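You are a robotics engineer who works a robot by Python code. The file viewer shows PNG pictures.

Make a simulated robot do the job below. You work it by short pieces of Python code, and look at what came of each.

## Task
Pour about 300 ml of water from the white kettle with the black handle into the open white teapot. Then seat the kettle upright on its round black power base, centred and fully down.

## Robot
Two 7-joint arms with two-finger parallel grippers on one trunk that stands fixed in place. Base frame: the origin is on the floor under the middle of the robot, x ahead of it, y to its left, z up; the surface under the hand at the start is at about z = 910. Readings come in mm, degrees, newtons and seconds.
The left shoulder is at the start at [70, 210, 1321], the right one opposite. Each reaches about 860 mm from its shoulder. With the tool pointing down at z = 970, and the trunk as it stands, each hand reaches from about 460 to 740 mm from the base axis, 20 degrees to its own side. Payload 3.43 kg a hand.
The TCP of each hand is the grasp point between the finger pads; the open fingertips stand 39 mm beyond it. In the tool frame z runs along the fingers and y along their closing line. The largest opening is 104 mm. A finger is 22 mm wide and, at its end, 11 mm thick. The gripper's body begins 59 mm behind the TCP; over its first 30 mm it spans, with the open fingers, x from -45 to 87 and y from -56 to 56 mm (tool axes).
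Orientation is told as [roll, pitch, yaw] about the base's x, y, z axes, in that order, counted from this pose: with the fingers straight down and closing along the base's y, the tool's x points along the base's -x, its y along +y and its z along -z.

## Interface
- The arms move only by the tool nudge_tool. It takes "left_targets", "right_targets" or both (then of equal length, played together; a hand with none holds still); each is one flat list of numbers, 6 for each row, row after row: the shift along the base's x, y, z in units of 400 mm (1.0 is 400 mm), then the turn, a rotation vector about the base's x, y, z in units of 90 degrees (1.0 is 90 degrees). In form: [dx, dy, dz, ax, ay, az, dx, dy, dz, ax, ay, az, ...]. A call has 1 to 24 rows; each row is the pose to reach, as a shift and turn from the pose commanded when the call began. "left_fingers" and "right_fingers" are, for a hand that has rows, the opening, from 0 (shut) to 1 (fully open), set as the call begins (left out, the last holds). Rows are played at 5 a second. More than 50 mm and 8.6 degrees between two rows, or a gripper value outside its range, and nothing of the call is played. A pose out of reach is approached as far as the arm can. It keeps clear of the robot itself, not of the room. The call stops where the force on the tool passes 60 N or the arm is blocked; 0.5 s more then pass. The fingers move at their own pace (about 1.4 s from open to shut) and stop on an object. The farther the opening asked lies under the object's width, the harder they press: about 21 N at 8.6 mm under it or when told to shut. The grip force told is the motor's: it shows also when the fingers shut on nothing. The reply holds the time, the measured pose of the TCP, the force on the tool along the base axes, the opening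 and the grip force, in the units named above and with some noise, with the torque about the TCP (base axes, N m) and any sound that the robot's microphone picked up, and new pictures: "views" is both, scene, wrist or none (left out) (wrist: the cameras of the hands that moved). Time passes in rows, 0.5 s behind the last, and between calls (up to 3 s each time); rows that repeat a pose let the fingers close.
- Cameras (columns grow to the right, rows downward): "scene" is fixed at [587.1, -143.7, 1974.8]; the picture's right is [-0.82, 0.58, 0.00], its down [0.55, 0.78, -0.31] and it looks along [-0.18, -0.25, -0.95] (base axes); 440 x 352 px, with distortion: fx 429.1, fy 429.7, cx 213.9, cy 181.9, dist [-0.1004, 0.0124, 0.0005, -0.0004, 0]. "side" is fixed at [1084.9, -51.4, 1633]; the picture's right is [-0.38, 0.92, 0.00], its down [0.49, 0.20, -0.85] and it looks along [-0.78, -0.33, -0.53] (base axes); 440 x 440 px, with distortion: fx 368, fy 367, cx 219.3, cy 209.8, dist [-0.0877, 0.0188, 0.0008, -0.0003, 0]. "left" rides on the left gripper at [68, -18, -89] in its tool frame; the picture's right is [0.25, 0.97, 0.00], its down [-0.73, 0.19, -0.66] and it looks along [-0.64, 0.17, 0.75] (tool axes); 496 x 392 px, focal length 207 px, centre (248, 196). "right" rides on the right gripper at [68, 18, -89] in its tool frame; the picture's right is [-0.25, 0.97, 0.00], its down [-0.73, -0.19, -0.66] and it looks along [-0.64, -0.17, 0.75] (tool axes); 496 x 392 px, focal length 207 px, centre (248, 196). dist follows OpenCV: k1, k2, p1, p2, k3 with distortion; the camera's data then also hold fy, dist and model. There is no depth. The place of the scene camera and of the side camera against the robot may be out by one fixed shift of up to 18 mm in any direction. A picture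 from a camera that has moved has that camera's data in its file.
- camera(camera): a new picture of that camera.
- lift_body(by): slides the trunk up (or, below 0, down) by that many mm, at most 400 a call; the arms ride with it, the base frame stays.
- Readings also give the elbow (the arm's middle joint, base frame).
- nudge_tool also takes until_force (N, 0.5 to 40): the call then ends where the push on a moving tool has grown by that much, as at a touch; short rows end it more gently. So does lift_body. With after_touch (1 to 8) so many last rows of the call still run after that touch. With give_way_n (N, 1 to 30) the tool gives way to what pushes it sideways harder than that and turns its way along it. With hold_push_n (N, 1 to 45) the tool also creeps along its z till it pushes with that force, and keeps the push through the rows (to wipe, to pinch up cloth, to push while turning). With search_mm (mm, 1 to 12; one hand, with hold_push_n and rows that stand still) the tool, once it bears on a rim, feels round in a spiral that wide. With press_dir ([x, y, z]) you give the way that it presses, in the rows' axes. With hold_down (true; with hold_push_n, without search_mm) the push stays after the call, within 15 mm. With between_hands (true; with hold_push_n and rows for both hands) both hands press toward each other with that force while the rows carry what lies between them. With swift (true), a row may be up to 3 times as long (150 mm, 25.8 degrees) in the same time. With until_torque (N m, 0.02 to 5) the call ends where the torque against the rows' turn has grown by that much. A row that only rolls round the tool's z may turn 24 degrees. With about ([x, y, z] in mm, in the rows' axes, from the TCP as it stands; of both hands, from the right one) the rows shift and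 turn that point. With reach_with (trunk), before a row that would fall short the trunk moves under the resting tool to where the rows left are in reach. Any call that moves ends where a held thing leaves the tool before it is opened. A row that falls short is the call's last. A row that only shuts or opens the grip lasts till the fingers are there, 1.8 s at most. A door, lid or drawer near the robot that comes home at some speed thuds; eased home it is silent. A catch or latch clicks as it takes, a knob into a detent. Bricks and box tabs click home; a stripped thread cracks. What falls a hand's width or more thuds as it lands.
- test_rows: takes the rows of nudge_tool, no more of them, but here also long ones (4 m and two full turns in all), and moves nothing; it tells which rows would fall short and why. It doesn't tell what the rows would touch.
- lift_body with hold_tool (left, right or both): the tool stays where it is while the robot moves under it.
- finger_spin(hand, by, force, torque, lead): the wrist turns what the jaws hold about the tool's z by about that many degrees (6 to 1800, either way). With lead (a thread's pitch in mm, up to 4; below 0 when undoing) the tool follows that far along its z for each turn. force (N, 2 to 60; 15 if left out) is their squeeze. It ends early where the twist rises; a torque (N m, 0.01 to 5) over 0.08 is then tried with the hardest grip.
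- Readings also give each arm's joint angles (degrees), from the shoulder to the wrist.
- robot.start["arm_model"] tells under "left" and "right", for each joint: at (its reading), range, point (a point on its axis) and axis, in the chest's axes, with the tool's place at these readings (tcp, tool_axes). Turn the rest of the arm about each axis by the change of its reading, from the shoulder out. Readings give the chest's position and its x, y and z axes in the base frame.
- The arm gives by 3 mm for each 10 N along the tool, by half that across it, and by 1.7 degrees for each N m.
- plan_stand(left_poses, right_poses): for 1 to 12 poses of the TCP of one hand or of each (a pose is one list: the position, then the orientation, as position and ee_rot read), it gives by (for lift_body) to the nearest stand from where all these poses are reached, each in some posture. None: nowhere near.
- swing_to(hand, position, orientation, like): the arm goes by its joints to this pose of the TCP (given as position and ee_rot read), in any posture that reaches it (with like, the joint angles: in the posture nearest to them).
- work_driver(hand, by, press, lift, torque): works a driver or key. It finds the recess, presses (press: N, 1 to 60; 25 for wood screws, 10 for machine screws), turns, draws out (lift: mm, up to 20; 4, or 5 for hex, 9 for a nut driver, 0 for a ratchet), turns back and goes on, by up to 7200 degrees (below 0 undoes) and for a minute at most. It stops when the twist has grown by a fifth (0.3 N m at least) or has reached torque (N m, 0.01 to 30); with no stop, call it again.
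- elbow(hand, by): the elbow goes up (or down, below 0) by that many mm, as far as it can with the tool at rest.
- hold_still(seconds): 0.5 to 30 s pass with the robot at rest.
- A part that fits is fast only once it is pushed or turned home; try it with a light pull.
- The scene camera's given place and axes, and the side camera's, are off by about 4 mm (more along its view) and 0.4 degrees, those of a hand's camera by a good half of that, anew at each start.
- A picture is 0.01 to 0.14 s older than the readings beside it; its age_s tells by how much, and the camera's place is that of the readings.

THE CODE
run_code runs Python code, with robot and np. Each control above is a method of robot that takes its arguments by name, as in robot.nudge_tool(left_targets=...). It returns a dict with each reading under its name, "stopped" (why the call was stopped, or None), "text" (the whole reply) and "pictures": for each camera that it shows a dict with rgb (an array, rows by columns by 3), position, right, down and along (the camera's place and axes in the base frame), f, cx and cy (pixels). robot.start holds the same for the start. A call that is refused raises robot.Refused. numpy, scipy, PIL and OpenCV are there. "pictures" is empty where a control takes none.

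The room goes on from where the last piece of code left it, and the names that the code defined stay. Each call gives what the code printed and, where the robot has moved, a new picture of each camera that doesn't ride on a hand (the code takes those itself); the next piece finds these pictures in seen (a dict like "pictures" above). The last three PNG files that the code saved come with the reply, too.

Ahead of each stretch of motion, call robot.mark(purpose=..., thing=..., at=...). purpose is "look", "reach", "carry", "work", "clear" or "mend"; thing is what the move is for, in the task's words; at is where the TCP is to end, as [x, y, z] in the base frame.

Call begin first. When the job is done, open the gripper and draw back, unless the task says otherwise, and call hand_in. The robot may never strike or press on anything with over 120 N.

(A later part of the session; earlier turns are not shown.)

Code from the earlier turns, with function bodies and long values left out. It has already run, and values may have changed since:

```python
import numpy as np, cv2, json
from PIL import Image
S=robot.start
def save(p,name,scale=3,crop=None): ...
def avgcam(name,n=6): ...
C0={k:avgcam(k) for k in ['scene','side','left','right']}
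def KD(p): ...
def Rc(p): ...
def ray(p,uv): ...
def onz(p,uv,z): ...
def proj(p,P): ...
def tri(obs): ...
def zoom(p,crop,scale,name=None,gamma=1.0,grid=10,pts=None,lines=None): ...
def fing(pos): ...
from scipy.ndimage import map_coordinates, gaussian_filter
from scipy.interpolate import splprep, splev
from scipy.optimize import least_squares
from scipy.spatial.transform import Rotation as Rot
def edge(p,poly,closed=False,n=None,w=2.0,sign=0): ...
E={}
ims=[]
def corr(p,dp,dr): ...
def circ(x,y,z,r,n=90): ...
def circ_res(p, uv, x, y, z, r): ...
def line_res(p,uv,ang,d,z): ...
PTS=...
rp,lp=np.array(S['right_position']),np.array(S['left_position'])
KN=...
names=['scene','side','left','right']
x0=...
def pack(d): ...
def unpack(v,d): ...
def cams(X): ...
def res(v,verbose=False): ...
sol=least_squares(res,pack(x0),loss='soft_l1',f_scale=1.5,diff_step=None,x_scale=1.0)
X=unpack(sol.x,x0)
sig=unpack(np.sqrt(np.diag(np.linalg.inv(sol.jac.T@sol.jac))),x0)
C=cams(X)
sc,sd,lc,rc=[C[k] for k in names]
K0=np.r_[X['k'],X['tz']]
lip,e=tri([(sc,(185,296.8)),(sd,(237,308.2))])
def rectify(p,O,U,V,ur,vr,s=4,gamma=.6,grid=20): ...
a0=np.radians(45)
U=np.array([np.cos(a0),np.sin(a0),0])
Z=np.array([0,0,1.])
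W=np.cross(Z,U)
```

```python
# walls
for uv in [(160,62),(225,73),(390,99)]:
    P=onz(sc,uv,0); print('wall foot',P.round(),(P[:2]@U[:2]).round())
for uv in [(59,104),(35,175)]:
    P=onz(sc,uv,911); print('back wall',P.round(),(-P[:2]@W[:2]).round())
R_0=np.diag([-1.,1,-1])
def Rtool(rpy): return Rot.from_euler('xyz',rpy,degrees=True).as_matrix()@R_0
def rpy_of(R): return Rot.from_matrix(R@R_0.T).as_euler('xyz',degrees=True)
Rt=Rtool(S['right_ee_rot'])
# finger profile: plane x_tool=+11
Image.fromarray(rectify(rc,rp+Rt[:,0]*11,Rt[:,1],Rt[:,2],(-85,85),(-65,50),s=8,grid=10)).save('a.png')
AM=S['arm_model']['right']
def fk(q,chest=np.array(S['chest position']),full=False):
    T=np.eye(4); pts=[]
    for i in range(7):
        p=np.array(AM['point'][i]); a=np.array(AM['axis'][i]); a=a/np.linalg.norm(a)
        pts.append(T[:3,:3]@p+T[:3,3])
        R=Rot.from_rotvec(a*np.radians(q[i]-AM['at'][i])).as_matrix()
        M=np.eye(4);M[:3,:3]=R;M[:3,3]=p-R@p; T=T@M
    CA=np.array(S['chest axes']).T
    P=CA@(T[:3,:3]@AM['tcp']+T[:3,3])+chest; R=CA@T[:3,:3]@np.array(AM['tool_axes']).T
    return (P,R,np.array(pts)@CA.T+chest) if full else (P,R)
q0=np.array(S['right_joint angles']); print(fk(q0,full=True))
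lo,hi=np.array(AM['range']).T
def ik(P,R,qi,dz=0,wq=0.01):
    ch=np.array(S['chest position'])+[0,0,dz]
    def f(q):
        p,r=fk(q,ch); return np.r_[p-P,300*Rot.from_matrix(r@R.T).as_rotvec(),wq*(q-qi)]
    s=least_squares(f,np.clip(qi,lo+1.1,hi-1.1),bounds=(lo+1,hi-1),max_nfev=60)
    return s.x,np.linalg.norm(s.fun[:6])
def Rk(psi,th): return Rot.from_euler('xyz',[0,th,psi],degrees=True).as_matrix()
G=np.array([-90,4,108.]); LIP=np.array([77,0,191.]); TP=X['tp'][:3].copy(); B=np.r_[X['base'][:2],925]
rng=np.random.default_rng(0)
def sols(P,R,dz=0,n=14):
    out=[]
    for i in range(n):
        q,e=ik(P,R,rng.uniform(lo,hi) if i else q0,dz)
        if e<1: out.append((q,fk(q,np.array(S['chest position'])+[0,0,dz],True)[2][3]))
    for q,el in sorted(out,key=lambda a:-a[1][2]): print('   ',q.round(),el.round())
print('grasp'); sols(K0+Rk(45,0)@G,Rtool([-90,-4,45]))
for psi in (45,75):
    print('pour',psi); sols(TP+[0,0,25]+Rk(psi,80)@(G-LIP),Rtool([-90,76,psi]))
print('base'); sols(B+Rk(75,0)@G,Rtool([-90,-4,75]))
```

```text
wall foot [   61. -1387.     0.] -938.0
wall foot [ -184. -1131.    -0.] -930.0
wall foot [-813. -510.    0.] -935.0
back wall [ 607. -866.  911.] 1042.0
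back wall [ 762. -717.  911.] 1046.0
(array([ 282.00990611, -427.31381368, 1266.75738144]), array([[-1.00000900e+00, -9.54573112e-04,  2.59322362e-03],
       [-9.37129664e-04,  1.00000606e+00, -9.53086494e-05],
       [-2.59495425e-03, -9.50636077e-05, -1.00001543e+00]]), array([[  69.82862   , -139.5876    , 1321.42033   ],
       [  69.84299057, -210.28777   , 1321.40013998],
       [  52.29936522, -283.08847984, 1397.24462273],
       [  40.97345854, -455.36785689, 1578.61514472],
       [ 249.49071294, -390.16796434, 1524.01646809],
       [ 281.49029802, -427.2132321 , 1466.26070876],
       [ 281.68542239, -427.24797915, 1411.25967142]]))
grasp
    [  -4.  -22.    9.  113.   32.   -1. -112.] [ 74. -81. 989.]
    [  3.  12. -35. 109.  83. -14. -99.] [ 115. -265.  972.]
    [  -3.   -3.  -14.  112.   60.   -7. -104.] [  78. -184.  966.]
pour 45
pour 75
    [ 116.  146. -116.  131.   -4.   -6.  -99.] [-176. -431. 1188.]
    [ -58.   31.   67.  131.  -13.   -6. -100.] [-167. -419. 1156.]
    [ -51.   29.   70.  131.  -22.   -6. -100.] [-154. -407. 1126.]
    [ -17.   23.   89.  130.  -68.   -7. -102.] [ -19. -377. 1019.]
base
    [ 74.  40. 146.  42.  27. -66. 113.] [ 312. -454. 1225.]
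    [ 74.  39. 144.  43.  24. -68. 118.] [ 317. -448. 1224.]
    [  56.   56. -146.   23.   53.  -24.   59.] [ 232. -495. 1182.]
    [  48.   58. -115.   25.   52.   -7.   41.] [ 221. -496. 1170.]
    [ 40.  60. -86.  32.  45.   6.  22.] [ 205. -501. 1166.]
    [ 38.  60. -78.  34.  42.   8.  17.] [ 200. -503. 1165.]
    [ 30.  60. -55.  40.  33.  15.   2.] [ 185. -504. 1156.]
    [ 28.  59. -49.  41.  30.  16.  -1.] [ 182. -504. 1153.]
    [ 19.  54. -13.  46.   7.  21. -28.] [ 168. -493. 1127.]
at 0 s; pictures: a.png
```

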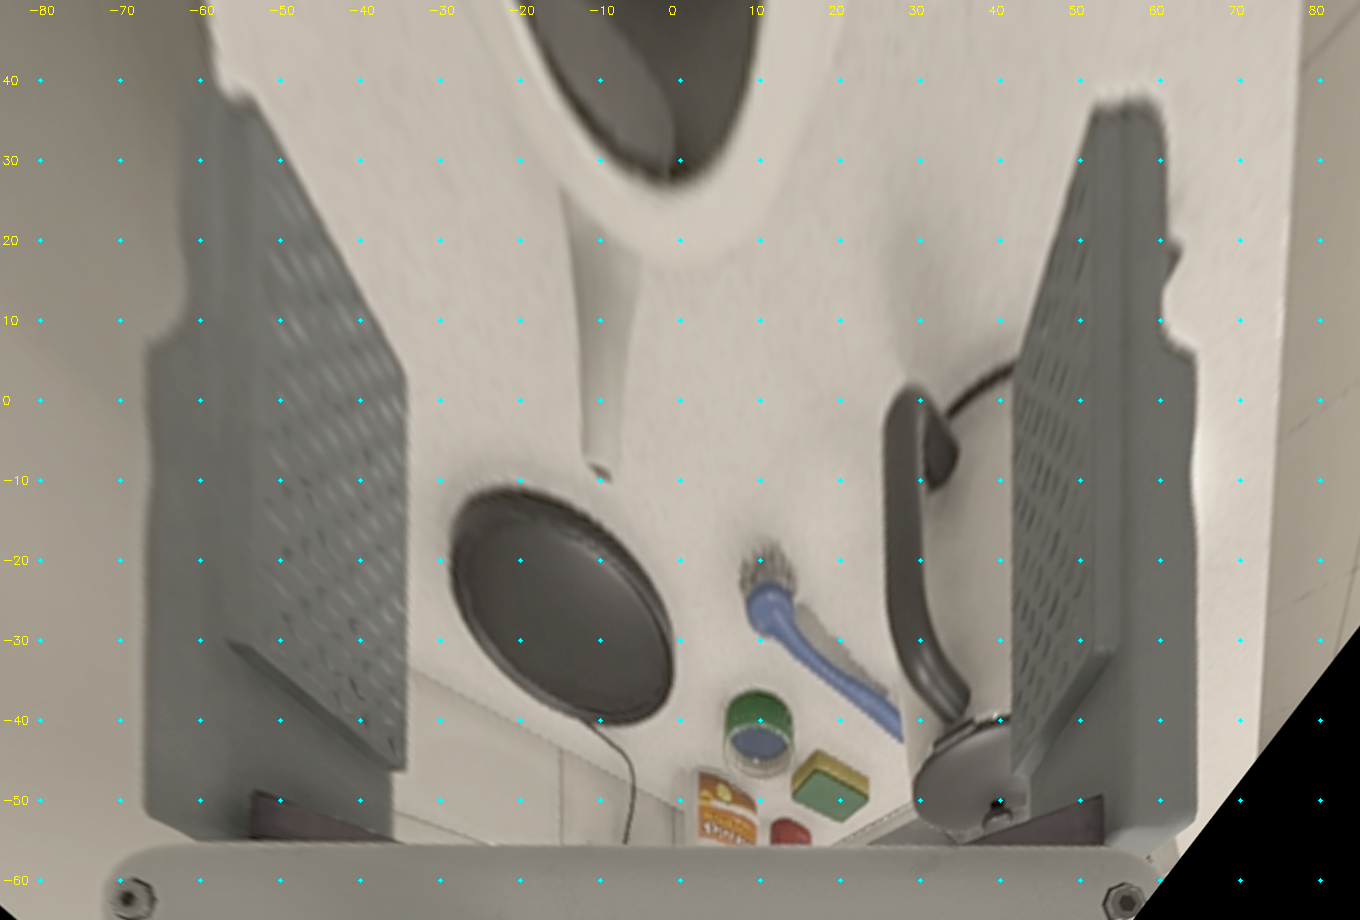

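```python
from scipy.spatial.transform import Slerp
cmdP=np.array(S['right_position'],float); cmdR=Rtool([0,0,0])
def rows_of(poses,P0=None,R0_=None):
    P0=cmdP if P0 is None else P0; R0_=cmdR if R0_ is None else R0_
    out=[]
    for P,R in poses:
        out+=list((P-P0)/400)+list(np.degrees(Rot.from_matrix(R@R0_.T).as_rotvec())/90)
    return [float(x) for x in out]
def ease(t): return t*t*(3-2*t)
def interp(P0,R0_,P1,R1,n,e=ease):
    s=Slerp([0,1],Rot.from_matrix([R0_,R1]))
    return [(P0+(P1-P0)*e(t),s(e(t)).as_matrix()) for t in np.arange(1,n+1)/n]
Ppre=K0+Rk(45,0)@[-90,80,109]; Rg=Rtool([-90,-4,45])
path=interp(cmdP,cmdR,Ppre,Rg,22)
print(Ppre)
print(robot.test_rows(right_targets=rows_of(path))['text'])
q=q0.copy()
for P,R in path:
    q,e=ik(P,R,q); pts=fk(q,full=True)[2]; print(P.round(),q.round(),round(e,1),pts[3].round(),pts[5].round())
poses=[list(Ppre)+[-90,-4,45],list(K0+Rk(45,0)@G)+[-90,-4,45],list(K0+Rk(45,0)@G+[0,0,150])+[-90,-4,45],list(TP+[0,0,25]+Rk(80,80)@(G-LIP))+[-90,76,80],list(B+Rk(75,0)@G)+[-90,-4,75]]
print(robot.plan_stand(right_poses=[[float(a) for a in p] for p in poses]))
a1=np.radians(45+73); N1=np.array([np.cos(a1),np.sin(a1),0]); T1=np.cross(Z,N1); V1=Z-N1*0.095
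Image.fromarray(rectify(lc,K0+N1*78,T1,V1,(-50,50),(0,200),s=5,gamma=.8)).save('a.png')
```

```text
[ 431.59051626 -275.51326218 1019.80078148]
right hand would fall short: row 7, 8, 9, 10, 11, 12, 13, 14, 15, 16, 17, 18, 19, 20, 21, 22 (row 7: joint 2, 4 at its end (1 is at the shoulder); short by 17.0 mm and 5.0 degrees; another posture of the arm reaches the last pose; with reach_with the robot looks for a place from which the rows are in reach)
[ 286. -427. 1264.] [ 12. 137.  -6. 129. -64.  39. 131.] 0.0 [  46. -456. 1579.] [ 285. -425. 1463.]
[ 289. -424. 1259.] [ 11. 137.  -5. 131. -63.  37. 133.] 0.0 [  49. -455. 1579.] [ 286. -417. 1459.]
[ 293. -420. 1253.] [ 10. 137.  -3. 133. -62.  34. 135.] 0.0 [  55. -454. 1581.] [ 286. -405. 1451.]
[ 298. -414. 1244.] [  8. 137.  -1. 136. -61.  29. 139.] 0.0 [  65. -452. 1584.] [ 286. -389. 1441.]
[ 305. -408. 1233.] [  4. 138.   2. 140. -60.  23. 143.] 0.0 [  81. -446. 1588.] [ 286. -370. 1428.]
[ 312. -400. 1220.] [ -1. 146.  -1. 143. -50.  15. 146.] 2.4 [ 105. -409. 1615.] [ 288. -350. 1412.]
[ 320. -391. 1206.] [ -8. 146.   4. 143. -53.  10. 149.] 17.6 [ 140. -407. 1610.] [ 302. -336. 1397.]
[ 329. -382. 1191.] [-16. 146.  12. 143. -58.   4. 154.] 32.1 [ 183. -404. 1599.] [ 318. -317. 1378.]
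[ 339. -372. 1175.] [-28. 146.  22. 143. -66.  -1. 161.] 44.8 [ 234. -399. 1575.] [ 332. -295. 1353.]
[ 348. -362. 1159.] [-42. 146.  36. 143. -80.  -6. 170.] 54.5 [ 293. -394. 1530.] [ 344. -268. 1321.]
[ 358. -352. 1142.] [-48. 146.  36. 143. -83. -15. 171.] 65.9 [ 312. -394. 1508.] [ 343. -271. 1297.]
[ 368. -341. 1126.] [-51. 146.  33. 143. -83. -24. 171.] 84.8 [ 322. -395. 1493.] [ 338. -279. 1276.]
[ 378. -331. 1109.] [-54. 146.  31. 143. -83. -32. 170.] 107.0 [ 330. -396. 1479.] [ 332. -287. 1258.]
[ 388. -321. 1093.] [-56. 146.  28. 143. -83. -41. 169.] 130.3 [ 336. -397. 1467.] [ 326. -294. 1244.]
[ 397. -312. 1078.] [-60. 146.  27. 140. -83. -48. 165.] 152.6 [ 346. -397. 1448.] [ 332. -299. 1222.]
[ 405. -303. 1065.] [-65. 146.  27. 135. -83. -55. 162.] 171.7 [ 355. -397. 1425.] [ 340. -302. 1198.]
[ 412. -295. 1052.] [-65. 146.  27. 134. -83. -58. 158.] 188.6 [ 355. -398. 1425.] [ 343. -305. 1197.]
[ 419. -289. 1041.] [-65. 146.  26. 134. -83. -61. 155.] 203.6 [ 355. -398. 1424.] [ 345. -306. 1196.]
[ 424. -283. 1032.] [-65. 146.  26. 133. -83. -64. 153.] 216.1 [ 355. -398. 1424.] [ 347. -308. 1195.]
[ 428. -279. 1026.] [ -65.  146.    4.  143.   26. -112.   56.] 157.2 [ 351. -407. 1419.] [ 296. -249. 1176.]
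[ 431. -276. 1021.] [ -65.  146.    4.  143.   24. -112.   57.] 163.3 [ 351. -407. 1419.] [ 295. -249. 1176.]
[ 432. -276. 1020.] [ -65.  146.    4.  143.   24. -112.   57.] 165.4 [ 351. -407. 1419.] [ 295. -249. 1175.]
{'stopped': None, 'text': 'by: None', 'by': None, 'pictures': {}}
at 0 s; pictures: scene, side, a.png
```

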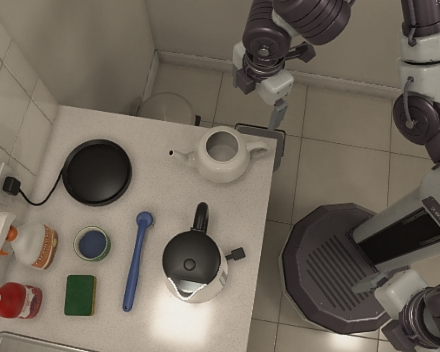

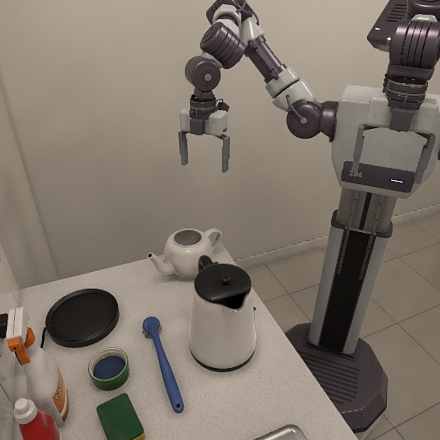

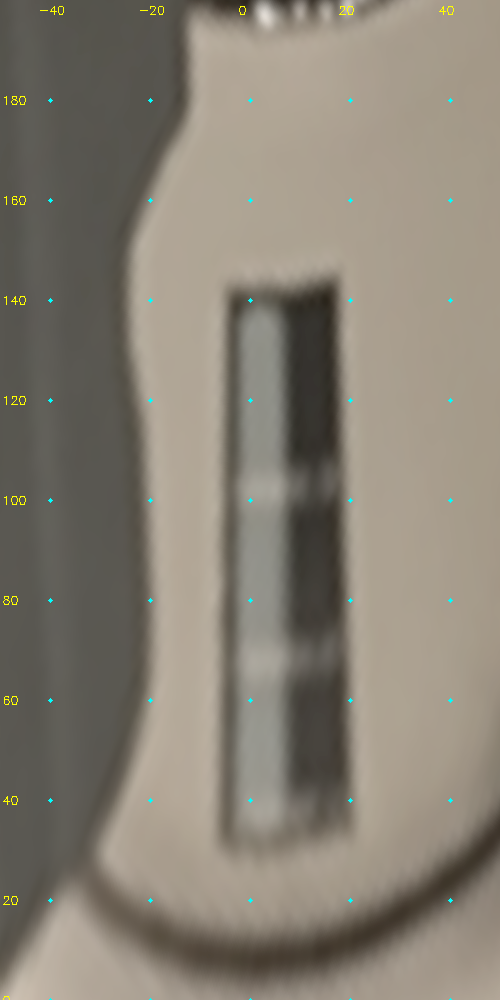

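```python
def ps(*poses): 
    return robot.plan_stand(right_poses=[[float(a) for a in p] for p in poses])['by']
for p in poses: print(np.round(p),ps(p))
for psi in (60,70,80,90,100):
    print('pour',psi,[ps(list(TP+[0,0,25]+Rk(psi,th)@(G-LIP))+[-90,th-4,psi]) for th in (55,70,85)])
for psi in (55,65,75,85):
    print('base',psi,[ps(list(B+Rk(psi,0)@G+[0,0,h])+[-90,-4,psi]) for h in (0,60,130)])
```

```text
[ 432. -276. 1020.  -90.   -4.   45.] 0.0
[ 485. -329. 1019.  -90.   -4.   45.] 0.0
[ 485. -329. 1169.  -90.   -4.   45.] 100.0
[ 314. -569. 1201.  -90.   76.   80.] 0.0
[ 593. -709. 1033.  -90.   -4.   75.] -300.0
pour 60 [0.0, 0.0, 100.0]
pour 70 [0.0, 0.0, 0.0]
pour 80 [0.0, 0.0, 0.0]
pour 90 [0.0, 0.0, 0.0]
pour 100 [0.0, 0.0, 0.0]
base 55 [-200.0, -100.0, 0.0]
base 65 [-300.0, -200.0, -100.0]
base 75 [-300.0, -200.0, -100.0]
base 85 [-300.0, -200.0, -100.0]
at 0 s; pictures: scene, side
```

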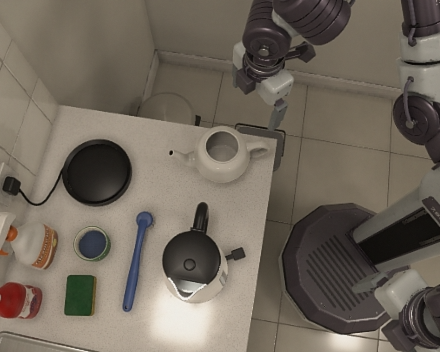

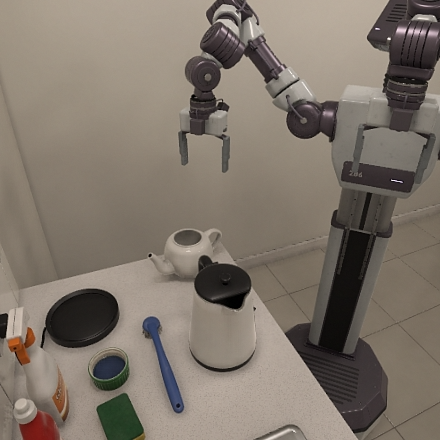

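```python
def tr(P,rpy):
    return robot.test_rows(right_targets=rows_of([(np.array(P),Rtool(rpy))]))['text']
for p in poses: print(np.round(p),tr(p[:3],p[3:]))
for psi in (55,65,85):
    P=B+Rk(psi,0)@G; print(psi,P.round(),tr(P,[-90,-4,psi]))
print('lift'); sols(K0+Rk(45,0)@G+[0,0,150],Rtool([-90,-4,45]))
```

```text
[ 432. -276. 1020.  -90.   -4.   45.] right hand would fall short: row 1 (row 1: joint 2, 4 at its end (1 is at the shoulder); short by 263.0 mm and 79.0 degrees; another posture of the arm reaches the last pose; with reach_with the robot looks for a place from which the rows are in reach)
[ 485. -329. 1019.  -90.   -4.   45.] right hand would fall short: row 1 (row 1: joint 2, 4 at its end (1 is at the shoulder); short by 252.0 mm and 74.0 degrees; another posture of the arm reaches the last pose; with reach_with the robot looks for a place from which the rows are in reach)
[ 485. -329. 1169.  -90.   -4.   45.] right hand would fall short: row 1 (row 1: joint 2, 4 at its end (1 is at the shoulder); short by 172.0 mm and 69.0 degrees; another posture of the arm reaches the last pose; with reach_with the robot looks for a place from which the rows are in reach)
[ 314. -569. 1201.  -90.   76.   80.] right hand would fall short: row 1 (row 1: joint 2, 4 at its end (1 is at the shoulder); short by 117.0 mm and 122.0 degrees; another posture of the arm reaches the last pose; with reach_with the robot looks for a place from which the rows are in reach)
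[ 593. -709. 1033.  -90.   -4.   75.] every row is in reach
55 [ 565. -695. 1033.] right hand would fall short: row 1 (row 1: joint 1 at its end (1 is at the shoulder); short by 60.0 mm and 13.0 degrees; another posture of the arm reaches the last pose; with reach_with the robot looks for a place from which the rows are in reach)
65 [ 578. -703. 1033.] every row is in reach
85 [ 608. -713. 1033.] every row is in reach
lift
    [   9.  -22.   -1.  134.   50.  -21. -140.] [ 150.  -77. 1001.]
    [   9.  -22.   -1.  134.   50.  -21. -140.] [ 150.  -77. 1001.]
    [  14.   -0.  -24.  134.   82.  -21. -141.] [ 182. -196.  983.]
at 0 s; pictures: scene, side
```

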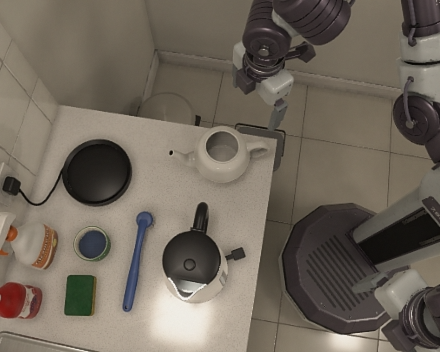

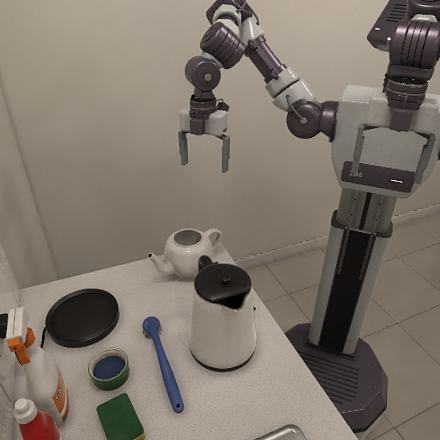

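```python
def toolpose(kb,psi,th,G_=None,roll=-4):
    G_=G if G_ is None else G_
    return kb+Rk(psi,th)@G_, Rtool([-90,th+roll,psi])
def kb_from_lip(L,psi,th): return L-Rk(psi,th)@LIP
def simulate(keys,q,dz=0,n=4):
    for a,b in zip(keys[:-1],keys[1:]):
        for t in np.arange(1,n+1)/n:
            psi=a[1]+(b[1]-a[1])*t; th=a[2]+(b[2]-a[2])*t
            P=toolpose(*a)[0]*(1-t)+toolpose(*b)[0]*t
            q,e=ik(P,Rtool([-90,th-4,psi]),q,dz); pts=fk(q,np.array(S['chest position'])+[0,0,dz],True)[2]
            print(P.round(),round(psi),round(th),q.round(),round(e,1),pts[3].round(),pts[4].round(),pts[5].round())
        print()
    return q
qpre,e=ik(Ppre,Rg,np.array([-3,0,-20,112,65,-7,-104.])); print(qpre.round(),e,fk(qpre,full=True)[2].round())
sols(Ppre,Rg,n=25)
keys=[(K0+W*76,45,0),(K0,45,0),(K0+[0,0,60],45,0),(np.array([500,-400,1050]),62,0),(kb_from_lip(TP+[0,-12,25],85,55),85,55),(kb_from_lip(TP+[0,-12,25],85,85),85,85),(kb_from_lip(TP+[0,-12,25],85,55),85,55),(B+[-40,0,130],75,0),(B,75,0)]
simulate(keys,qpre)
for t in np.linspace(0,1,11):
    q=q0+(qpre-q0)*t; P,R,pts=fk(q,full=True); print(P.round(),R[:,2].round(2),pts[3].round(),pts[5].round())
```

```text
[ -10.   -5.  -26.  118.   68.    1. -109.] 0.00041517200053048614 [[  70. -140. 1321.]
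 [  70. -210. 1321.]
 [  51. -201. 1217.]
 [  35. -166.  969.]
 [ 237.  -81. 1021.]
 [ 291. -134. 1020.]
 [ 329. -173. 1020.]]
    [ -15.  -22.   -7.  119.   41.    5. -113.] [ 12. -74. 997.]
    [ -15.  -22.   -7.  119.   41.    5. -113.] [ 12. -74. 997.]
    [ -15.  -22.   -7.  119.   41.    5. -113.] [ 12. -74. 997.]
    [ -15.  -22.   -7.  119.   42.    5. -113.] [ 12. -75. 997.]
    [ -15.  -22.   -7.  119.   42.    5. -113.] [ 12. -76. 996.]
    [ -14.  -14.  -15.  119.   53.    3. -111.] [  17. -115.  982.]
    [ -14.  -14.  -15.  119.   54.    3. -111.] [  17. -116.  982.]
    [ -13.  -12.  -17.  119.   56.    3. -111.] [  20. -126.  979.]
    [  -5.    3.  -37.  117.   83.   -3. -107.] [  64. -214.  965.]
    [  -5.    3.  -37.  117.   83.   -3. -107.] [  64. -214.  965.]
[ 445. -289. 1019.] 45 0 [  -8.   -4.  -24.  116.   68.   -2. -107.] 0.0 [  47. -176.  967.] [ 251.  -94. 1017.] [ 304. -148. 1019.]
[ 458. -302. 1019.] 45 0 [  -6.   -2.  -22.  115.   67.   -4. -106.] 0.0 [  60. -185.  966.] [ 265. -107. 1014.] [ 317. -161. 1019.]
[ 472. -316. 1019.] 45 0 [  -4.   -1.  -20.  113.   66.   -6. -105.] 0.0 [  72. -194.  965.] [ 279. -120. 1011.] [ 331. -175. 1019.]
[ 485. -329. 1019.] 45 0 [  -2.    0.  -19.  111.   65.   -8. -103.] 0.0 [  84. -204.  965.] [ 294. -133. 1009.] [ 344. -188. 1019.]

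[ 485. -329. 1034.] 45 0 [  -2.    0.  -19.  114.   65.   -9. -106.] 0.0 [  88. -202.  966.] [ 295. -132. 1022.] [ 344. -188. 1034.]
[ 485. -329. 1049.] 45 0 [  -1.   -0.  -19.  117.   66.  -11. -110.] 0.0 [  93. -200.  966.] [ 296. -132. 1036.] [ 344. -188. 1049.]
[ 485. -329. 1064.] 45 0 [   0.   -1.  -19.  119.   66.  -12. -113.] 0.0 [  99. -197.  966.] [ 297. -131. 1050.] [ 344. -188. 1064.]
[ 485. -329. 1079.] 45 0 [   1.   -1.  -19.  122.   67.  -13. -117.] 0.0 [ 105. -193.  967.] [ 299. -130. 1064.] [ 344. -188. 1079.]

[ 478. -366. 1099.] 49 0 [  -1.    7.  -15.  128.   64.  -23. -114.] 0.0 [  94. -244.  967.] [ 283. -180. 1072.] [ 326. -236. 1099.]
[ 470. -403. 1118.] 54 0 [  -3.   17.  -11.  132.   60.  -33. -107.] 0.0 [  79. -306.  978.] [ 267. -235. 1080.] [ 309. -285. 1118.]
[ 462. -441. 1138.] 58 0 [ -8.  30.  -7. 134.  55. -41. -91.] 0.0 [  54. -386. 1012.] [ 247. -299. 1089.] [ 293. -334. 1138.]
[ 454. -478. 1158.] 62 0 [-19.  48.  -1. 134.  48. -43. -68.] 0.0 [  21. -473. 1085.] [ 222. -372. 1109.] [ 278. -384. 1158.]

[ 420. -517. 1153.] 68 14 [-46.  57.  18. 131.  38. -32. -56.] 0.0 [ -43. -513. 1172.] [ 166. -443. 1125.] [ 236. -442. 1153.]
[ 387. -557. 1149.] 74 28 [-64.  55.  36. 125.  29. -15. -55.] 0.0 [ -90. -512. 1218.] [ 121. -496. 1138.] [ 195. -500. 1149.]
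[ 353. -596. 1144.] 79 41 [-65.  47.  48. 116.  13.   3. -63.] 0.0 [-126. -486. 1208.] [  83. -542. 1146.] [ 157. -559. 1144.]
[ 319. -636. 1140.] 85 55 [-65.  45.  54. 105.   4.  21. -74.] 0.0 [-136. -477. 1206.] [  52. -587. 1150.] [ 120. -618. 1140.]

[ 320. -619. 1157.] 85 62 [-65.  43.  58. 110.   0.  17. -82.] 0.0 [-144. -470. 1204.] [  52. -575. 1166.] [ 122. -602. 1157.]
[ 322. -603. 1175.] 85 70 [-65.  41.  61. 115.  -3.  14. -88.] 0.0 [-150. -464. 1203.] [  51. -562. 1181.] [ 123. -585. 1175.]
[ 323. -586. 1192.] 85 78 [-65.  40.  64. 119.  -5.  10. -95.] 0.0 [-155. -460. 1202.] [  51. -550. 1197.] [ 125. -569. 1192.]
[ 325. -570. 1210.] 85 85 [ -65.   39.   67.  124.   -8.    6. -101.] 0.0 [-158. -457. 1202.] [  52. -538. 1212.] [ 126. -552. 1210.]

[ 323. -586. 1192.] 85 78 [-63.  39.  65. 119.  -8.  10. -95.] 0.0 [-153. -457. 1193.] [  51. -550. 1197.] [ 125. -569. 1192.]
[ 322. -603. 1175.] 85 70 [-61.  40.  63. 115.  -9.  14. -90.] 0.0 [-148. -457. 1184.] [  51. -563. 1182.] [ 123. -585. 1175.]
[ 320. -619. 1157.] 85 62 [-59.  40.  61. 110.  -9.  17. -85.] 0.0 [-141. -458. 1175.] [  51. -576. 1167.] [ 122. -602. 1157.]
[ 319. -636. 1140.] 85 55 [-56.  40.  59. 105. -11.  21. -79.] 0.0 [-132. -460. 1166.] [  52. -589. 1152.] [ 120. -618. 1140.]

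[ 377. -654. 1146.] 82 41 [-46.  46.  55. 100. -12.  13. -66.] 0.0 [ -82. -484. 1152.] [ 109. -603. 1154.] [ 180. -628. 1145.]
[ 436. -673. 1151.] 80 28 [-34.  52.  47.  94. -14.   8. -54.] 0.0 [ -27. -503. 1142.] [ 167. -616. 1157.] [ 239. -638. 1151.]
[ 494. -691. 1157.] 78 14 [-18.  55.  37.  86. -15.   4. -44.] 0.0 [  34. -512. 1136.] [ 227. -627. 1160.] [ 300. -648. 1157.]
[ 553. -709. 1163.] 75 0 [  2.  56.  26.  74. -19.   1. -37.] 0.0 [ 103. -511. 1133.] [ 287. -637. 1164.] [ 360. -658. 1163.]

[ 563. -709. 1130.] 75 0 [  5.  53.  22.  69. -17.   5. -40.] 0.0 [ 116. -502. 1122.] [ 298. -634. 1135.] [ 370. -658. 1130.]
[ 573. -709. 1098.] 75 0 [  9.  51.  19.  63. -15.   9. -43.] 0.0 [ 131. -494. 1114.] [ 310. -631. 1107.] [ 380. -658. 1098.]
[ 583. -709. 1066.] 75 0 [ 13.  49.  15.  55. -14.  14. -47.] 0.0 [ 150. -485. 1109.] [ 322. -628. 1080.] [ 390. -658. 1065.]
[ 593. -709. 1033.] 75 0 [ 19.  48.  10.  45. -13.  20. -50.] 0.0 [ 175. -476. 1108.] [ 335. -625. 1054.] [ 400. -658. 1033.]

[ 282. -427. 1267.] [ 0. -0. -1.] [  41. -455. 1579.] [ 281. -427. 1466.]
[ 335. -376. 1214.] [ 0.12  0.32 -0.94] [  64. -511. 1512.] [ 310. -440. 1402.]
[ 379. -316. 1187.] [ 0.23  0.61 -0.75] [  84. -549. 1432.] [ 332. -438. 1337.]
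[ 415. -261. 1184.] [ 0.34  0.82 -0.46] [  97. -565. 1345.] [ 348. -425. 1276.]
[ 446. -226. 1198.] [ 0.45  0.89 -0.11] [ 104. -559. 1256.] [ 357. -403. 1220.]
[ 472. -216. 1214.] [0.57 0.79 0.23] [ 103. -531. 1170.] [ 359. -374. 1169.]
[ 491. -229. 1219.] [0.68 0.55 0.48] [  95. -484. 1094.] [ 355. -339. 1123.]
[ 500. -257. 1202.] [0.78 0.21 0.6 ] [  83. -419. 1033.] [ 345. -298. 1083.]
[ 494. -284. 1159.] [ 0.82 -0.17  0.54] [  66. -341.  990.] [ 330. -250. 1051.]
[ 472. -294. 1094.] [ 0.8  -0.5   0.33] [  50. -255.  968.] [ 311. -195. 1029.]
[ 432. -276. 1020.] [ 0.71 -0.71  0.  ] [  35. -166.  969.] [ 291. -134. 1020.]
at 0 s; pictures: none, as the robot has not moved
```

```python
def boxpts(x,y,z,n=(3,3,3)):
    return np.array(np.meshgrid(np.linspace(*x,n[0]),np.linspace(*y,n[1]),np.linspace(*z,n[2]))).reshape(3,-1).T
def handpts(gap=104):
    g=gap/2
    return np.vstack([boxpts((-11,11),(g,g+14),(-59,39),(2,2,6)),boxpts((-11,11),(-g-14,-g),(-59,39),(2,2,6)),boxpts((-45,87),(-56,56),(-110,-59),(5,5,3)),boxpts((-45,45),(-45,45),(-240,-110),(3,3,5))])
HP=handpts()
def segd(P,a,b):
    t=np.clip((P-a)@(b-a)/((b-a)@(b-a)),0,1); return np.linalg.norm(P-(a+t[:,None]*(b-a)),axis=1)
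def kettle_d(P):
    Q=(P-K0)@Rk(45,0); r=np.hypot(Q[:,0],Q[:,1])-(77-np.clip(Q[:,2],0,200)*.088); h=Q[:,2]-210
    d=np.hypot(np.maximum(r,0),np.maximum(h,0))
    H=np.array([[-60,0,179],[-115,0,179],[-127,0,48],[-77,0,36.]])
    for a,b in zip(H[:-1],H[1:]): d=np.minimum(d,segd(Q,a,b)-11)
    d=np.minimum(d,segd(P,np.array([430,-236,932.]),K0+[0,0,21])-12)
    return d
def teapot_d(P):
    c=np.r_[TP[:2],968]
    d=np.linalg.norm(P-c,axis=1)-72
    d=np.minimum(d,segd(P,np.array([400,-494,965.]),X['pspout'])-14)
    d=np.minimum(d,segd(P,np.array([245,-413,1005.]),np.array([290,-436,1005.]))-18)
    return d
def counter_d(P):
    a=428+P@W; b=-181-P@U; h=P[:,2]-911
    return np.sqrt(np.maximum(a,0)**2+np.maximum(b,0)**2+np.maximum(h,0)**2)
def swing_clear(qa,qb):
    m=np.full(4,1e9); dev=0; Pa=fk(qa)[0]; Pb=fk(qb)[0]
    for t in np.linspace(0,1,31):
        P,R,pts=fk(qa+(qb-qa)*t,full=True); Hs=P+HP@R.T
        m=np.minimum(m,[kettle_d(Hs).min(),teapot_d(Hs).min(),counter_d(Hs).min(),(segd(Hs,lp,lp+[0,0,200])-80).min()])
        dev=max(dev,segd(P[None],Pa,Pb)[0])
    return m.round(),round(dev)
for u,w,h,dpsi in [(-90,130,109,0),(-120,120,120,0),(-130,130,130,0),(-150,120,150,0),(-150,140,130,0),(-120,120,200,0),(-130,120,130,10),(-150,120,150,15),(-170,110,170,10)]:
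    P=K0+Rk(45,0)@[u,w,h]; q,e=ik(P,Rtool([-90,-4,45+dpsi]),qpre+[0,10,0,0,0,0,0])
    print((u,w,h,dpsi),P.round(),q.round(),round(e,1),fk(q,full=True)[2][3:5].round().tolist(),swing_clear(q0,q))
```

```text
(-90, 130, 109, 0) [ 396. -240. 1020.] [ -14.   -7.  -33.  120.   72.    7. -110.] 0.0 [[7.0, -152.0, 975.0], [199.0, -49.0, 1028.0]] (array([  0.,  56.,  42., 162.]), 173)
(-120, 120, 120, 0) [ 382. -268. 1031.] [ -17.   -3.  -32.  126.   72.    4. -112.] 0.0 [[-7.0, -174.0, 975.0], [186.0, -76.0, 1036.0]] (array([  0.,  66.,  53., 145.]), 188)
(-130, 130, 130, 0) [ 368. -268. 1041.] [ -19.   -3.  -33.  130.   72.    5. -114.] 0.0 [[-20.0, -173.0, 978.0], [171.0, -76.0, 1047.0]] (array([  0.,  71.,  63., 130.]), 189)
(-150, 120, 150, 0) [ 361. -290. 1061.] [ -19.   -2.  -32.  136.   71.    2. -118.] 0.0 [[-24.0, -184.0, 978.0], [165.0, -96.0, 1063.0]] (array([ 10.,  75.,  83., 110.]), 204)
(-150, 140, 130, 0) [ 347. -276. 1041.] [ -23.   -2.  -34.  133.   72.    6. -113.] 0.0 [[-43.0, -182.0, 984.0], [150.0, -84.0, 1048.0]] (array([ 10.,  73.,  63., 123.]), 195)
(-120, 120, 200, 0) [ 382. -268. 1111.] [ -13.   -9.  -33.  142.   70.    0. -134.] 0.0 [[18.0, -136.0, 977.0], [187.0, -74.0, 1111.0]] (array([ 32., 106., 133.,  73.]), 192)
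(-130, 120, 130, 10) [ 375. -276. 1041.] [ -21.    6.  -33.  133.   67.   -2. -109.] 0.0 [[-37.0, -229.0, 982.0], [150.0, -117.0, 1038.0]] (array([  0.,  71.,  63., 137.]), 180)
(-150, 120, 150, 15) [ 361. -290. 1061.] [ -25.   12.  -33.  141.   65.   -6. -109.] 0.0 [[-57.0, -268.0, 993.0], [125.0, -149.0, 1053.0]] (array([ 20.,  67.,  83., 120.]), 183)
(-170, 110, 170, 10) [ 354. -311. 1081.] [ -31.  -22.    4.  143.   19.  -12. -108.] 1.3 [[-77.0, -79.0, 1024.0], [134.0, -149.0, 1065.0]] (array([ 20.,  53., 102., 109.]), 201)
at 0 s; pictures: none, as the robot has not moved
```

```python
cands=[]
for P in [(400,-400,1100),(420,-420,1120),(430,-450,1130),(400,-360,1080),(420,-380,1070),(380,-380,1090),(440,-420,1090)]:
  for psi in (45,55,65):
    for seed in ([-10,25,-30,130,80,-30,-100],[-25,30,0,130,45,-30,-90]):
      P=np.array(P,float); q,e=ik(P,Rtool([-90,-4,psi]),np.array(seed,float))
      if e<1: print(P,psi,q.round(),fk(q,full=True)[2][3].round(),swing_clear(q0,q))
```

```text
[ 400. -400. 1100.] 45 [  -8.   19.  -25.  139.   83.  -21. -116.] [  51. -316.  981.] (array([ 33.,  19., 122., 126.]), 254)
[ 400. -400. 1100.] 45 [ -13.    2.   -5.  139.   57.  -22. -115.] [  22. -221.  968.] (array([ 29.,  19., 122., 130.]), 256)
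[ 400. -400. 1100.] 55 [ -14.   31.  -27.  141.   79.  -25. -103.] [  22. -382. 1013.] (array([ 21.,  10., 122., 144.]), 238)
[ 400. -400. 1100.] 55 [ -20.   13.   -5.  140.   51.  -28. -101.] [ -17. -288.  985.] (array([ 17.,  10., 122., 148.]), 238)
[ 400. -400. 1100.] 65 [-20.  45. -29. 141.  74. -26. -86.] [   5. -452. 1068.] (array([  5.,   3., 122., 167.]), 214)
[ 400. -400. 1100.] 65 [-27.  27.  -4. 140.  45. -28. -83.] [ -49. -368. 1025.] (array([  0.,   3., 122., 170.]), 217)
[ 420. -420. 1120.] 45 [  -3.   21.  -21.  138.   83.  -27. -118.] [  79. -330.  986.] (array([ 32.,  23., 142., 132.]), 260)
[ 420. -420. 1120.] 45 [  -7.    5.   -2.  138.   58.  -29. -117.] [  57. -238.  966.] (array([ 32.,  23., 142., 134.]), 261)
[ 420. -420. 1120.] 55 [ -10.   35.  -24.  140.   79.  -32. -103.] [  47. -402. 1021.] (array([ 38.,  19., 142., 156.]), 240)
[ 420. -420. 1120.] 55 [ -15.   17.   -2.  140.   51.  -34. -100.] [  13. -310.  984.] (array([ 32.,  19., 142., 159.]), 241)
[ 420. -420. 1120.] 65 [-17.  50. -27. 140.  73. -32. -82.] [  26. -475. 1087.] (array([ 22.,  19., 142., 182.]), 214)
[ 420. -420. 1120.] 65 [-24.  32.  -2. 139.  44. -34. -79.] [ -24. -396. 1032.] (array([ 17.,  19., 142., 183.]), 217)
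[ 430. -450. 1130.] 45 [  -2.   27.  -19.  136.   83.  -33. -113.] [  87. -365. 1001.] (array([ 36.,  29., 152., 149.]), 264)
[ 430. -450. 1130.] 45 [  -5.   11.    0.  136.   58.  -34. -113.] [  70. -275.  971.] (array([ 35.,  29., 152., 149.]), 266)
[ 430. -450. 1130.] 55 [-10.  42. -22. 138.  78. -37. -94.] [  51. -439. 1049.] (array([ 42.,  31., 152., 176.]), 242)
[ 430. -450. 1130.] 55 [-14.  24.   0. 137.  50. -38. -93.] [  20. -353.  998.] (array([ 40.,  31., 152., 177.]), 245)
[ 430. -450. 1130.] 65 [-19.  59. -24. 137.  72. -35. -71.] [  33. -508. 1128.] (array([ 36.,  31., 152., 203.]), 215)
[ 430. -450. 1130.] 65 [-25.  39.   2. 136.  42. -36. -70.] [ -19. -434. 1059.] (array([ 31.,  31., 152., 198.]), 222)
[ 400. -360. 1080.] 45 [  -8.   14.  -30.  136.   83.  -13. -117.] [  46. -280.  973.] (array([  4.,  28., 102., 128.]), 236)
[ 400. -360. 1080.] 45 [ -14.   -3.  -11.  136.   57.  -14. -116.] [  10. -186.  971.] (array([ -2.,  29., 102., 127.]), 237)
[ 400. -360. 1080.] 55 [ -13.   24.  -32.  139.   79.  -18. -107.] [  20. -339.  993.] (array([ -8.,  18., 102., 139.]), 221)
[ 400. -360. 1080.] 55 [ -20.    6.  -10.  138.   51.  -20. -106.] [ -23. -244.  979.] (array([ -2.,  18., 102., 139.]), 221)
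[ 400. -360. 1080.] 65 [-18.  36. -33. 140.  73. -21. -94.] [   3. -406. 1031.] (array([ -7.,   4., 102., 157.]), 199)
[ 400. -360. 1080.] 65 [-26.  18. -10. 139.  45. -23. -91.] [ -50. -317. 1003.] (array([ -7.,   4., 102., 159.]), 200)
[ 420. -380. 1070.] 45 [  -6.   18.  -29.  131.   83.  -17. -110.] [  61. -305.  978.] (array([  0.,   6.,  92., 153.]), 236)
[ 420. -380. 1070.] 45 [ -12.    1.   -9.  131.   58.  -16. -111.] [  27. -214.  968.] (array([ -3.,   6.,  92., 149.]), 239)
[ 420. -380. 1070.] 55 [ -11.   28.  -31.  133.   78.  -22. -100.] [  35. -364. 1002.] (array([ -3.,  -9.,  92., 172.]), 219)
[ 420. -380. 1070.] 55 [ -17.   11.   -9.  134.   51.  -22. -100.] [  -7. -271.  979.] (array([ -8.,  -9.,  92., 166.]), 223)
[ 420. -380. 1070.] 65 [-16.  40. -32. 134.  72. -23. -85.] [  18. -426. 1043.] (array([ -8., -21.,  92., 191.]), 196)
[ 420. -380. 1070.] 65 [-23.  22.  -8. 134.  44. -23. -85.] [ -34. -341. 1006.] (array([-10., -21.,  92., 185.]), 201)
[ 380. -380. 1090.] 45 [ -11.   17.  -28.  141.   83.  -15. -117.] [  28. -298.  979.] (array([ 26.,  20., 112., 116.]), 250)
[ 380. -380. 1090.] 45 [ -17.   -1.   -8.  140.   56.  -17. -115.] [  -7. -201.  973.] (array([ 19.,  20., 112., 118.]), 251)
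[ 380. -380. 1090.] 55 [ -17.   27.  -29.  143.   78.  -19. -106.] [  -2. -358. 1005.] (array([ 10.,  11., 112., 129.]), 235)
[ 380. -380. 1090.] 55 [ -24.   10.   -7.  142.   50.  -22. -103.] [ -43. -265.  988.] (array([  3.,  11., 112., 134.]), 235)
[ 380. -380. 1090.] 65 [-24.  40. -29. 143.  73. -21. -90.] [ -20. -426. 1052.] (array([ -4.,   5., 112., 150.]), 214)
[ 380. -380. 1090.] 65 [-31.  22.  -7. 142.  45. -23. -87.] [ -72. -343. 1022.] (array([ -8.,   5., 112., 155.]), 214)
[ 440. -420. 1090.] 45 [  -2.   24.  -25.  130.   83.  -26. -108.] [  83. -345.  991.] (array([  0.,  -7., 112., 166.]), 246)
[ 440. -420. 1090.] 45 [  -7.    7.   -5.  130.   58.  -24. -109.] [  56. -252.  968.] (array([  0.,  -7., 112., 159.]), 250)
[ 440. -420. 1090.] 55 [ -9.  35. -26. 132.  76. -30. -94.] [  53. -404. 1023.] (array([ 14., -11., 112., 188.]), 226)
[ 440. -420. 1090.] 55 [-14.  18.  -4. 132.  50. -29. -95.] [  18. -315.  985.] (array([  8., -11., 112., 183.]), 231)
[ 440. -420. 1090.] 65 [-15.  49. -28. 132.  69. -30. -76.] [  34. -467. 1077.] (array([  2., -11., 112., 213.]), 199)
[ 440. -420. 1090.] 65 [-21.  30.  -3. 132.  42. -29. -77.] [ -14. -387. 1023.] (array([ -3., -11., 112., 205.]), 208)
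at 0 s; pictures: none, as the robot has not moved
```

```python
import time
def bez(Ps,t):
    Ps=[np.array(p,float) for p in Ps]
    while len(Ps)>1: Ps=[a+(b-a)*t for a,b in zip(Ps[:-1],Ps[1:])]
    return Ps[0]
t0=time.time()
for via in [(450,-500,1250),(500,-550,1200),(400,-600,1200),(550,-450,1200),(450,-650,1100),(350,-550,1100)]:
  for rv in [(-45,0,22),(-90,0,45),(-90,0,80),(-20,0,45),(-45,-45,45),(0,0,0)]:
    path=[(bez([cmdP,via,(430,-380,1130),Ppre],t),Rtool(bez([(0,0,0),rv,(-90,-4,45),(-90,-4,45)],t))) for t in np.arange(1,17)/16]
    print(via,rv,robot.test_rows(right_targets=rows_of(path))['text'][:170])
    if time.time()-t0>100: break
print(time.time()-t0)
# self motion at the start
def selfmotion(q,sgn,n=60):
    P,R=fk(q); out=[]; prev=None
    for i in range(n):
        J=np.array([np.r_[(fk(q+d)[0]-P),300*Rot.from_matrix(fk(q+d)[1]@R.T).as_rotvec()] for d in np.eye(7)*.01]).T
        v=np.linalg.svd(J)[2][-1]
        if prev is None: v*=sgn*np.sign(fk(q+v,full=True)[2][3][2]-fk(q,full=True)[2][3][2])
        elif v@prev<0: v=-v
        prev=v
        if ((q+8*v<lo)|(q+8*v>hi)).any(): break
        q,e=ik(P,R,q+8*v); P,R=fk(q); out.append(q)
    return out
for q in selfmotion(q0,-1)[::3]: print(q.round(),fk(q,full=True)[2][3].round())
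```

```text
(450, -500, 1250) (-45, 0, 22) right hand would fall short: row 7, 8, 9, 10, 11, 12, 13, 14, 15, 16 (row 7: joint 2, 4, 5 at its end (1 is at the shoulder); short by 20.0 mm and 7.0 degrees; another po
(450, -500, 1250) (-90, 0, 45) right hand would fall short: row 4, 5, 6, 7, 8, 9, 10, 11, 12, 13, 14, 15, 16 (row 4: joint 2, 4 at its end (1 is at the shoulder); short by 16.0 mm and 10.0 degrees; ano
(450, -500, 1250) (-90, 0, 80) right hand would fall short: row 3, 4, 5, 6, 7, 8, 9, 10, 11, 12, 13, 14, 15, 16 (row 3: joint 2, 4 at its end (1 is at the shoulder); short by 7.0 mm and 6.0 degrees; an
(450, -500, 1250) (-20, 0, 45) right hand would fall short: row 8, 9, 10, 11, 12, 13, 14, 15, 16 (row 8: joint 2, 4 at its end (1 is at the shoulder); short by 19.0 mm and 7.0 degrees; another posture 
(450, -500, 1250) (-45, -45, 45) right hand would fall short: row 5, 6, 7, 8, 9, 10, 11, 12, 13, 14, 15, 16 (row 5: joint 2, 4 at its end (1 is at the shoulder); short by 9.0 mm and 4.0 degrees; another 
(450, -500, 1250) (0, 0, 0) right hand would fall short: row 9, 10, 11, 12, 13, 14, 15, 16 (row 9: joint 2, 5 at its end (1 is at the shoulder); short by 23.0 mm and 10.0 degrees; another posture of
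(500, -550, 1200) (-45, 0, 22) right hand would fall short: row 7, 8, 9, 10, 11, 12, 13, 14, 15, 16 (row 7: joint 2, 5 at its end (1 is at the shoulder); short by 9.0 mm and 4.0 degrees; another postur
(500, -550, 1200) (-90, 0, 45) right hand would fall short: row 5, 6, 7, 8, 9, 10, 11, 12, 13, 14, 15, 16 (row 5: joint 2, 4, 5 at its end (1 is at the shoulder); short by 14.0 mm and 7.0 degrees; anot
(500, -550, 1200) (-90, 0, 80) right hand would fall short: row 4, 5, 6, 7, 8, 9, 10, 11, 12, 13, 14, 15, 16 (row 4: joint 2, 4 at its end (1 is at the shoulder); short by 10.0 mm and 6.0 degrees; anot
(500, -550, 1200) (-20, 0, 45) right hand would fall short: row 9, 10, 11, 12, 13, 14, 15, 16 (row 9: joint 2, 4, 5 at its end (1 is at the shoulder); short by 19.0 mm and 6.0 degrees; another posture 
(500, -550, 1200) (-45, -45, 45) right hand would fall short: row 7, 8, 9, 10, 11, 12, 13, 14, 15, 16 (row 7: joint 2, 4 at its end (1 is at the shoulder); short by 4.0 mm and 1.0 degrees; another postur
(500, -550, 1200) (0, 0, 0) right hand would fall short: row 9, 10, 11, 12, 13, 14, 15, 16 (row 9: joint 2, 5 at its end (1 is at the shoulder); short by 16.0 mm and 7.0 degrees; another posture of 
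(400, -600, 1200) (-45, 0, 22) right hand would fall short: row 7, 8, 9, 10, 11, 12, 13, 14, 15, 16 (row 7: joint 2, 4 at its end (1 is at the shoulder); short by 9.0 mm and 4.0 degrees; another postur
(400, -600, 1200) (-90, 0, 45) right hand would fall short: row 4, 5, 6, 7, 8, 9, 10, 11, 12, 13, 14, 15, 16 (row 4: joint 2, 4 at its end (1 is at the shoulder); short by 16.0 mm and 10.0 degrees; ano
(400, -600, 1200) (-90, 0, 80) right hand would fall short: row 3, 4, 5, 6, 7, 8, 9, 10, 11, 12, 13, 14, 15, 16 (row 3: joint 2, 4 at its end (1 is at the shoulder); short by 5.0 mm and 4.0 degrees; an
(400, -600, 1200) (-20, 0, 45) right hand would fall short: row 8, 9, 10, 11, 12, 13, 14, 15, 16 (row 8: joint 2, 4 at its end (1 is at the shoulder); short by 16.0 mm and 5.0 degrees; another posture 
(400, -600, 1200) (-45, -45, 45) right hand would fall short: row 6, 7, 8, 9, 10, 11, 12, 13, 14, 15, 16 (row 6: joint 4 at its end (1 is at the shoulder); short by 17.0 mm and 6.0 degrees; another postu
(400, -600, 1200) (0, 0, 0) right hand would fall short: row 9, 10, 11, 12, 13, 14, 15, 16 (row 9: joint 2, 5 at its end (1 is at the shoulder); short by 13.0 mm and 5.0 degrees; another posture of 
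(550, -450, 1200) (-45, 0, 22) right hand would fall short: row 6, 7, 8, 9, 10, 11, 12, 13, 14, 15, 16 (row 6: joint 2, 5 at its end (1 is at the shoulder); short by 7.0 mm and 3.0 degrees; another pos
(550, -450, 1200) (-90, 0, 45) right hand would fall short: row 4, 5, 6, 7, 8, 9, 10, 11, 12, 13, 14, 15, 16 (row 4: joint 2, 5 at its end (1 is at the shoulder); short by 12.0 mm and 5.0 degrees; anot
(550, -450, 1200) (-90, 0, 80) right hand would fall short: row 4, 5, 6, 7, 8, 9, 10, 11, 12, 13, 14, 15, 16 (row 4: joint 2, 4 at its end (1 is at the shoulder); short by 13.0 mm and 7.0 degrees; anot
(550, -450, 1200) (-20, 0, 45) right hand would fall short: row 8, 9, 10, 11, 12, 13, 14, 15, 16 (row 8: joint 2, 5 at its end (1 is at the shoulder); short by 7.0 mm and 3.0 degrees; another posture o
(550, -450, 1200) (-45, -45, 45) right hand would fall short: row 7, 8, 9, 10, 11, 12, 13, 14, 15, 16 (row 7: joint 2, 4 at its end (1 is at the shoulder); short by 11.0 mm and 4.0 degrees; another postu
(550, -450, 1200) (0, 0, 0) right hand would fall short: row 8, 9, 10, 11, 12, 13, 14, 15, 16 (row 8: joint 2, 5 at its end (1 is at the shoulder); short by 6.0 mm and 3.0 degrees; another posture o
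(450, -650, 1100) (-45, 0, 22) right hand would fall short: row 8, 9, 10, 11, 12, 13, 14, 15, 16 (row 8: joint 2, 5 at its end (1 is at the shoulder); short by 18.0 mm and 6.0 degrees; another posture 
(450, -650, 1100) (-90, 0, 45) right hand would fall short: row 6, 7, 8, 9, 10, 11, 12, 13, 14, 15, 16 (row 6: joint 2, 4, 5 at its end (1 is at the shoulder); short by 20.0 mm and 9.0 degrees; another
(450, -650, 1100) (-90, 0, 80) right hand would fall short: row 10, 11, 12, 13, 14, 15, 16 (row 10: joint 1, 6 at its end (1 is at the shoulder); short by 13.0 mm and 1.0 degrees; another posture of th
(450, -650, 1100) (-20, 0, 45) right hand would fall short: row 9, 10, 11, 12, 13, 14, 15, 16 (row 9: joint 2, 5 at its end (1 is at the shoulder); short by 14.0 mm and 4.0 degrees; another posture of 
(450, -650, 1100) (-45, -45, 45) right hand would fall short: row 8, 9, 10, 11, 12, 13, 14, 15, 16 (row 8: the arm can't take that pose from this posture; short by 17.0 mm and 5.0 degrees; another postur
(450, -650, 1100) (0, 0, 0) right hand would fall short: row 9, 10, 11, 12, 13, 14, 15, 16 (row 9: joint 2, 5 at its end (1 is at the shoulder); short by 7.0 mm and 2.0 degrees; another posture of t
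(350, -550, 1100) (-45, 0, 22) right hand would fall short: row 5, 6, 7, 8, 9, 10, 11, 12, 13, 14, 15, 16 (row 5: joint 2, 4 at its end (1 is at the shoulder); short by 6.0 mm and 3.0 degrees; another 
(350, -550, 1100) (-90, 0, 45) right hand would fall short: row 3, 4, 5, 6, 7, 8, 9, 10, 11, 12, 13, 14, 15, 16 (row 3: joint 2, 4 at its end (1 is at the shoulder); short by 25.0 mm and 14.0 degrees; 
(350, -550, 1100) (-90, 0, 80) right hand would fall short: row 2, 3, 4, 5, 6, 7, 8, 9, 10, 11, 12, 13, 14, 15, 16 (row 2: joint 2, 4 at its end (1 is at the shoulder); short by 5.0 mm and 3.0 degrees;
(350, -550, 1100) (-20, 0, 45) right hand would fall short: row 7, 8, 9, 10, 11, 12, 13, 14, 15, 16 (row 7: joint 2, 4 at its end (1 is at the shoulder); short by 19.0 mm and 9.0 degrees; another postu
(350, -550, 1100) (-45, -45, 45) right hand would fall short: row 4, 5, 6, 7, 8, 9, 10, 11, 12, 13, 14, 15, 16 (row 4: joint 2, 4 at its end (1 is at the shoulder); short by 21.0 mm and 9.0 degrees; anot
(350, -550, 1100) (0, 0, 0) right hand would fall short: row 9, 10, 11, 12, 13, 14, 15, 16 (row 9: joint 2, 4, 5 at its end (1 is at the shoulder); short by 21.0 mm and 9.0 degrees; another posture 
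23.072579860687256
[ 13. 133.  -2. 129. -70.  40. 130.] [  43. -471. 1563.]
at 0 s; pictures: scene, side
```

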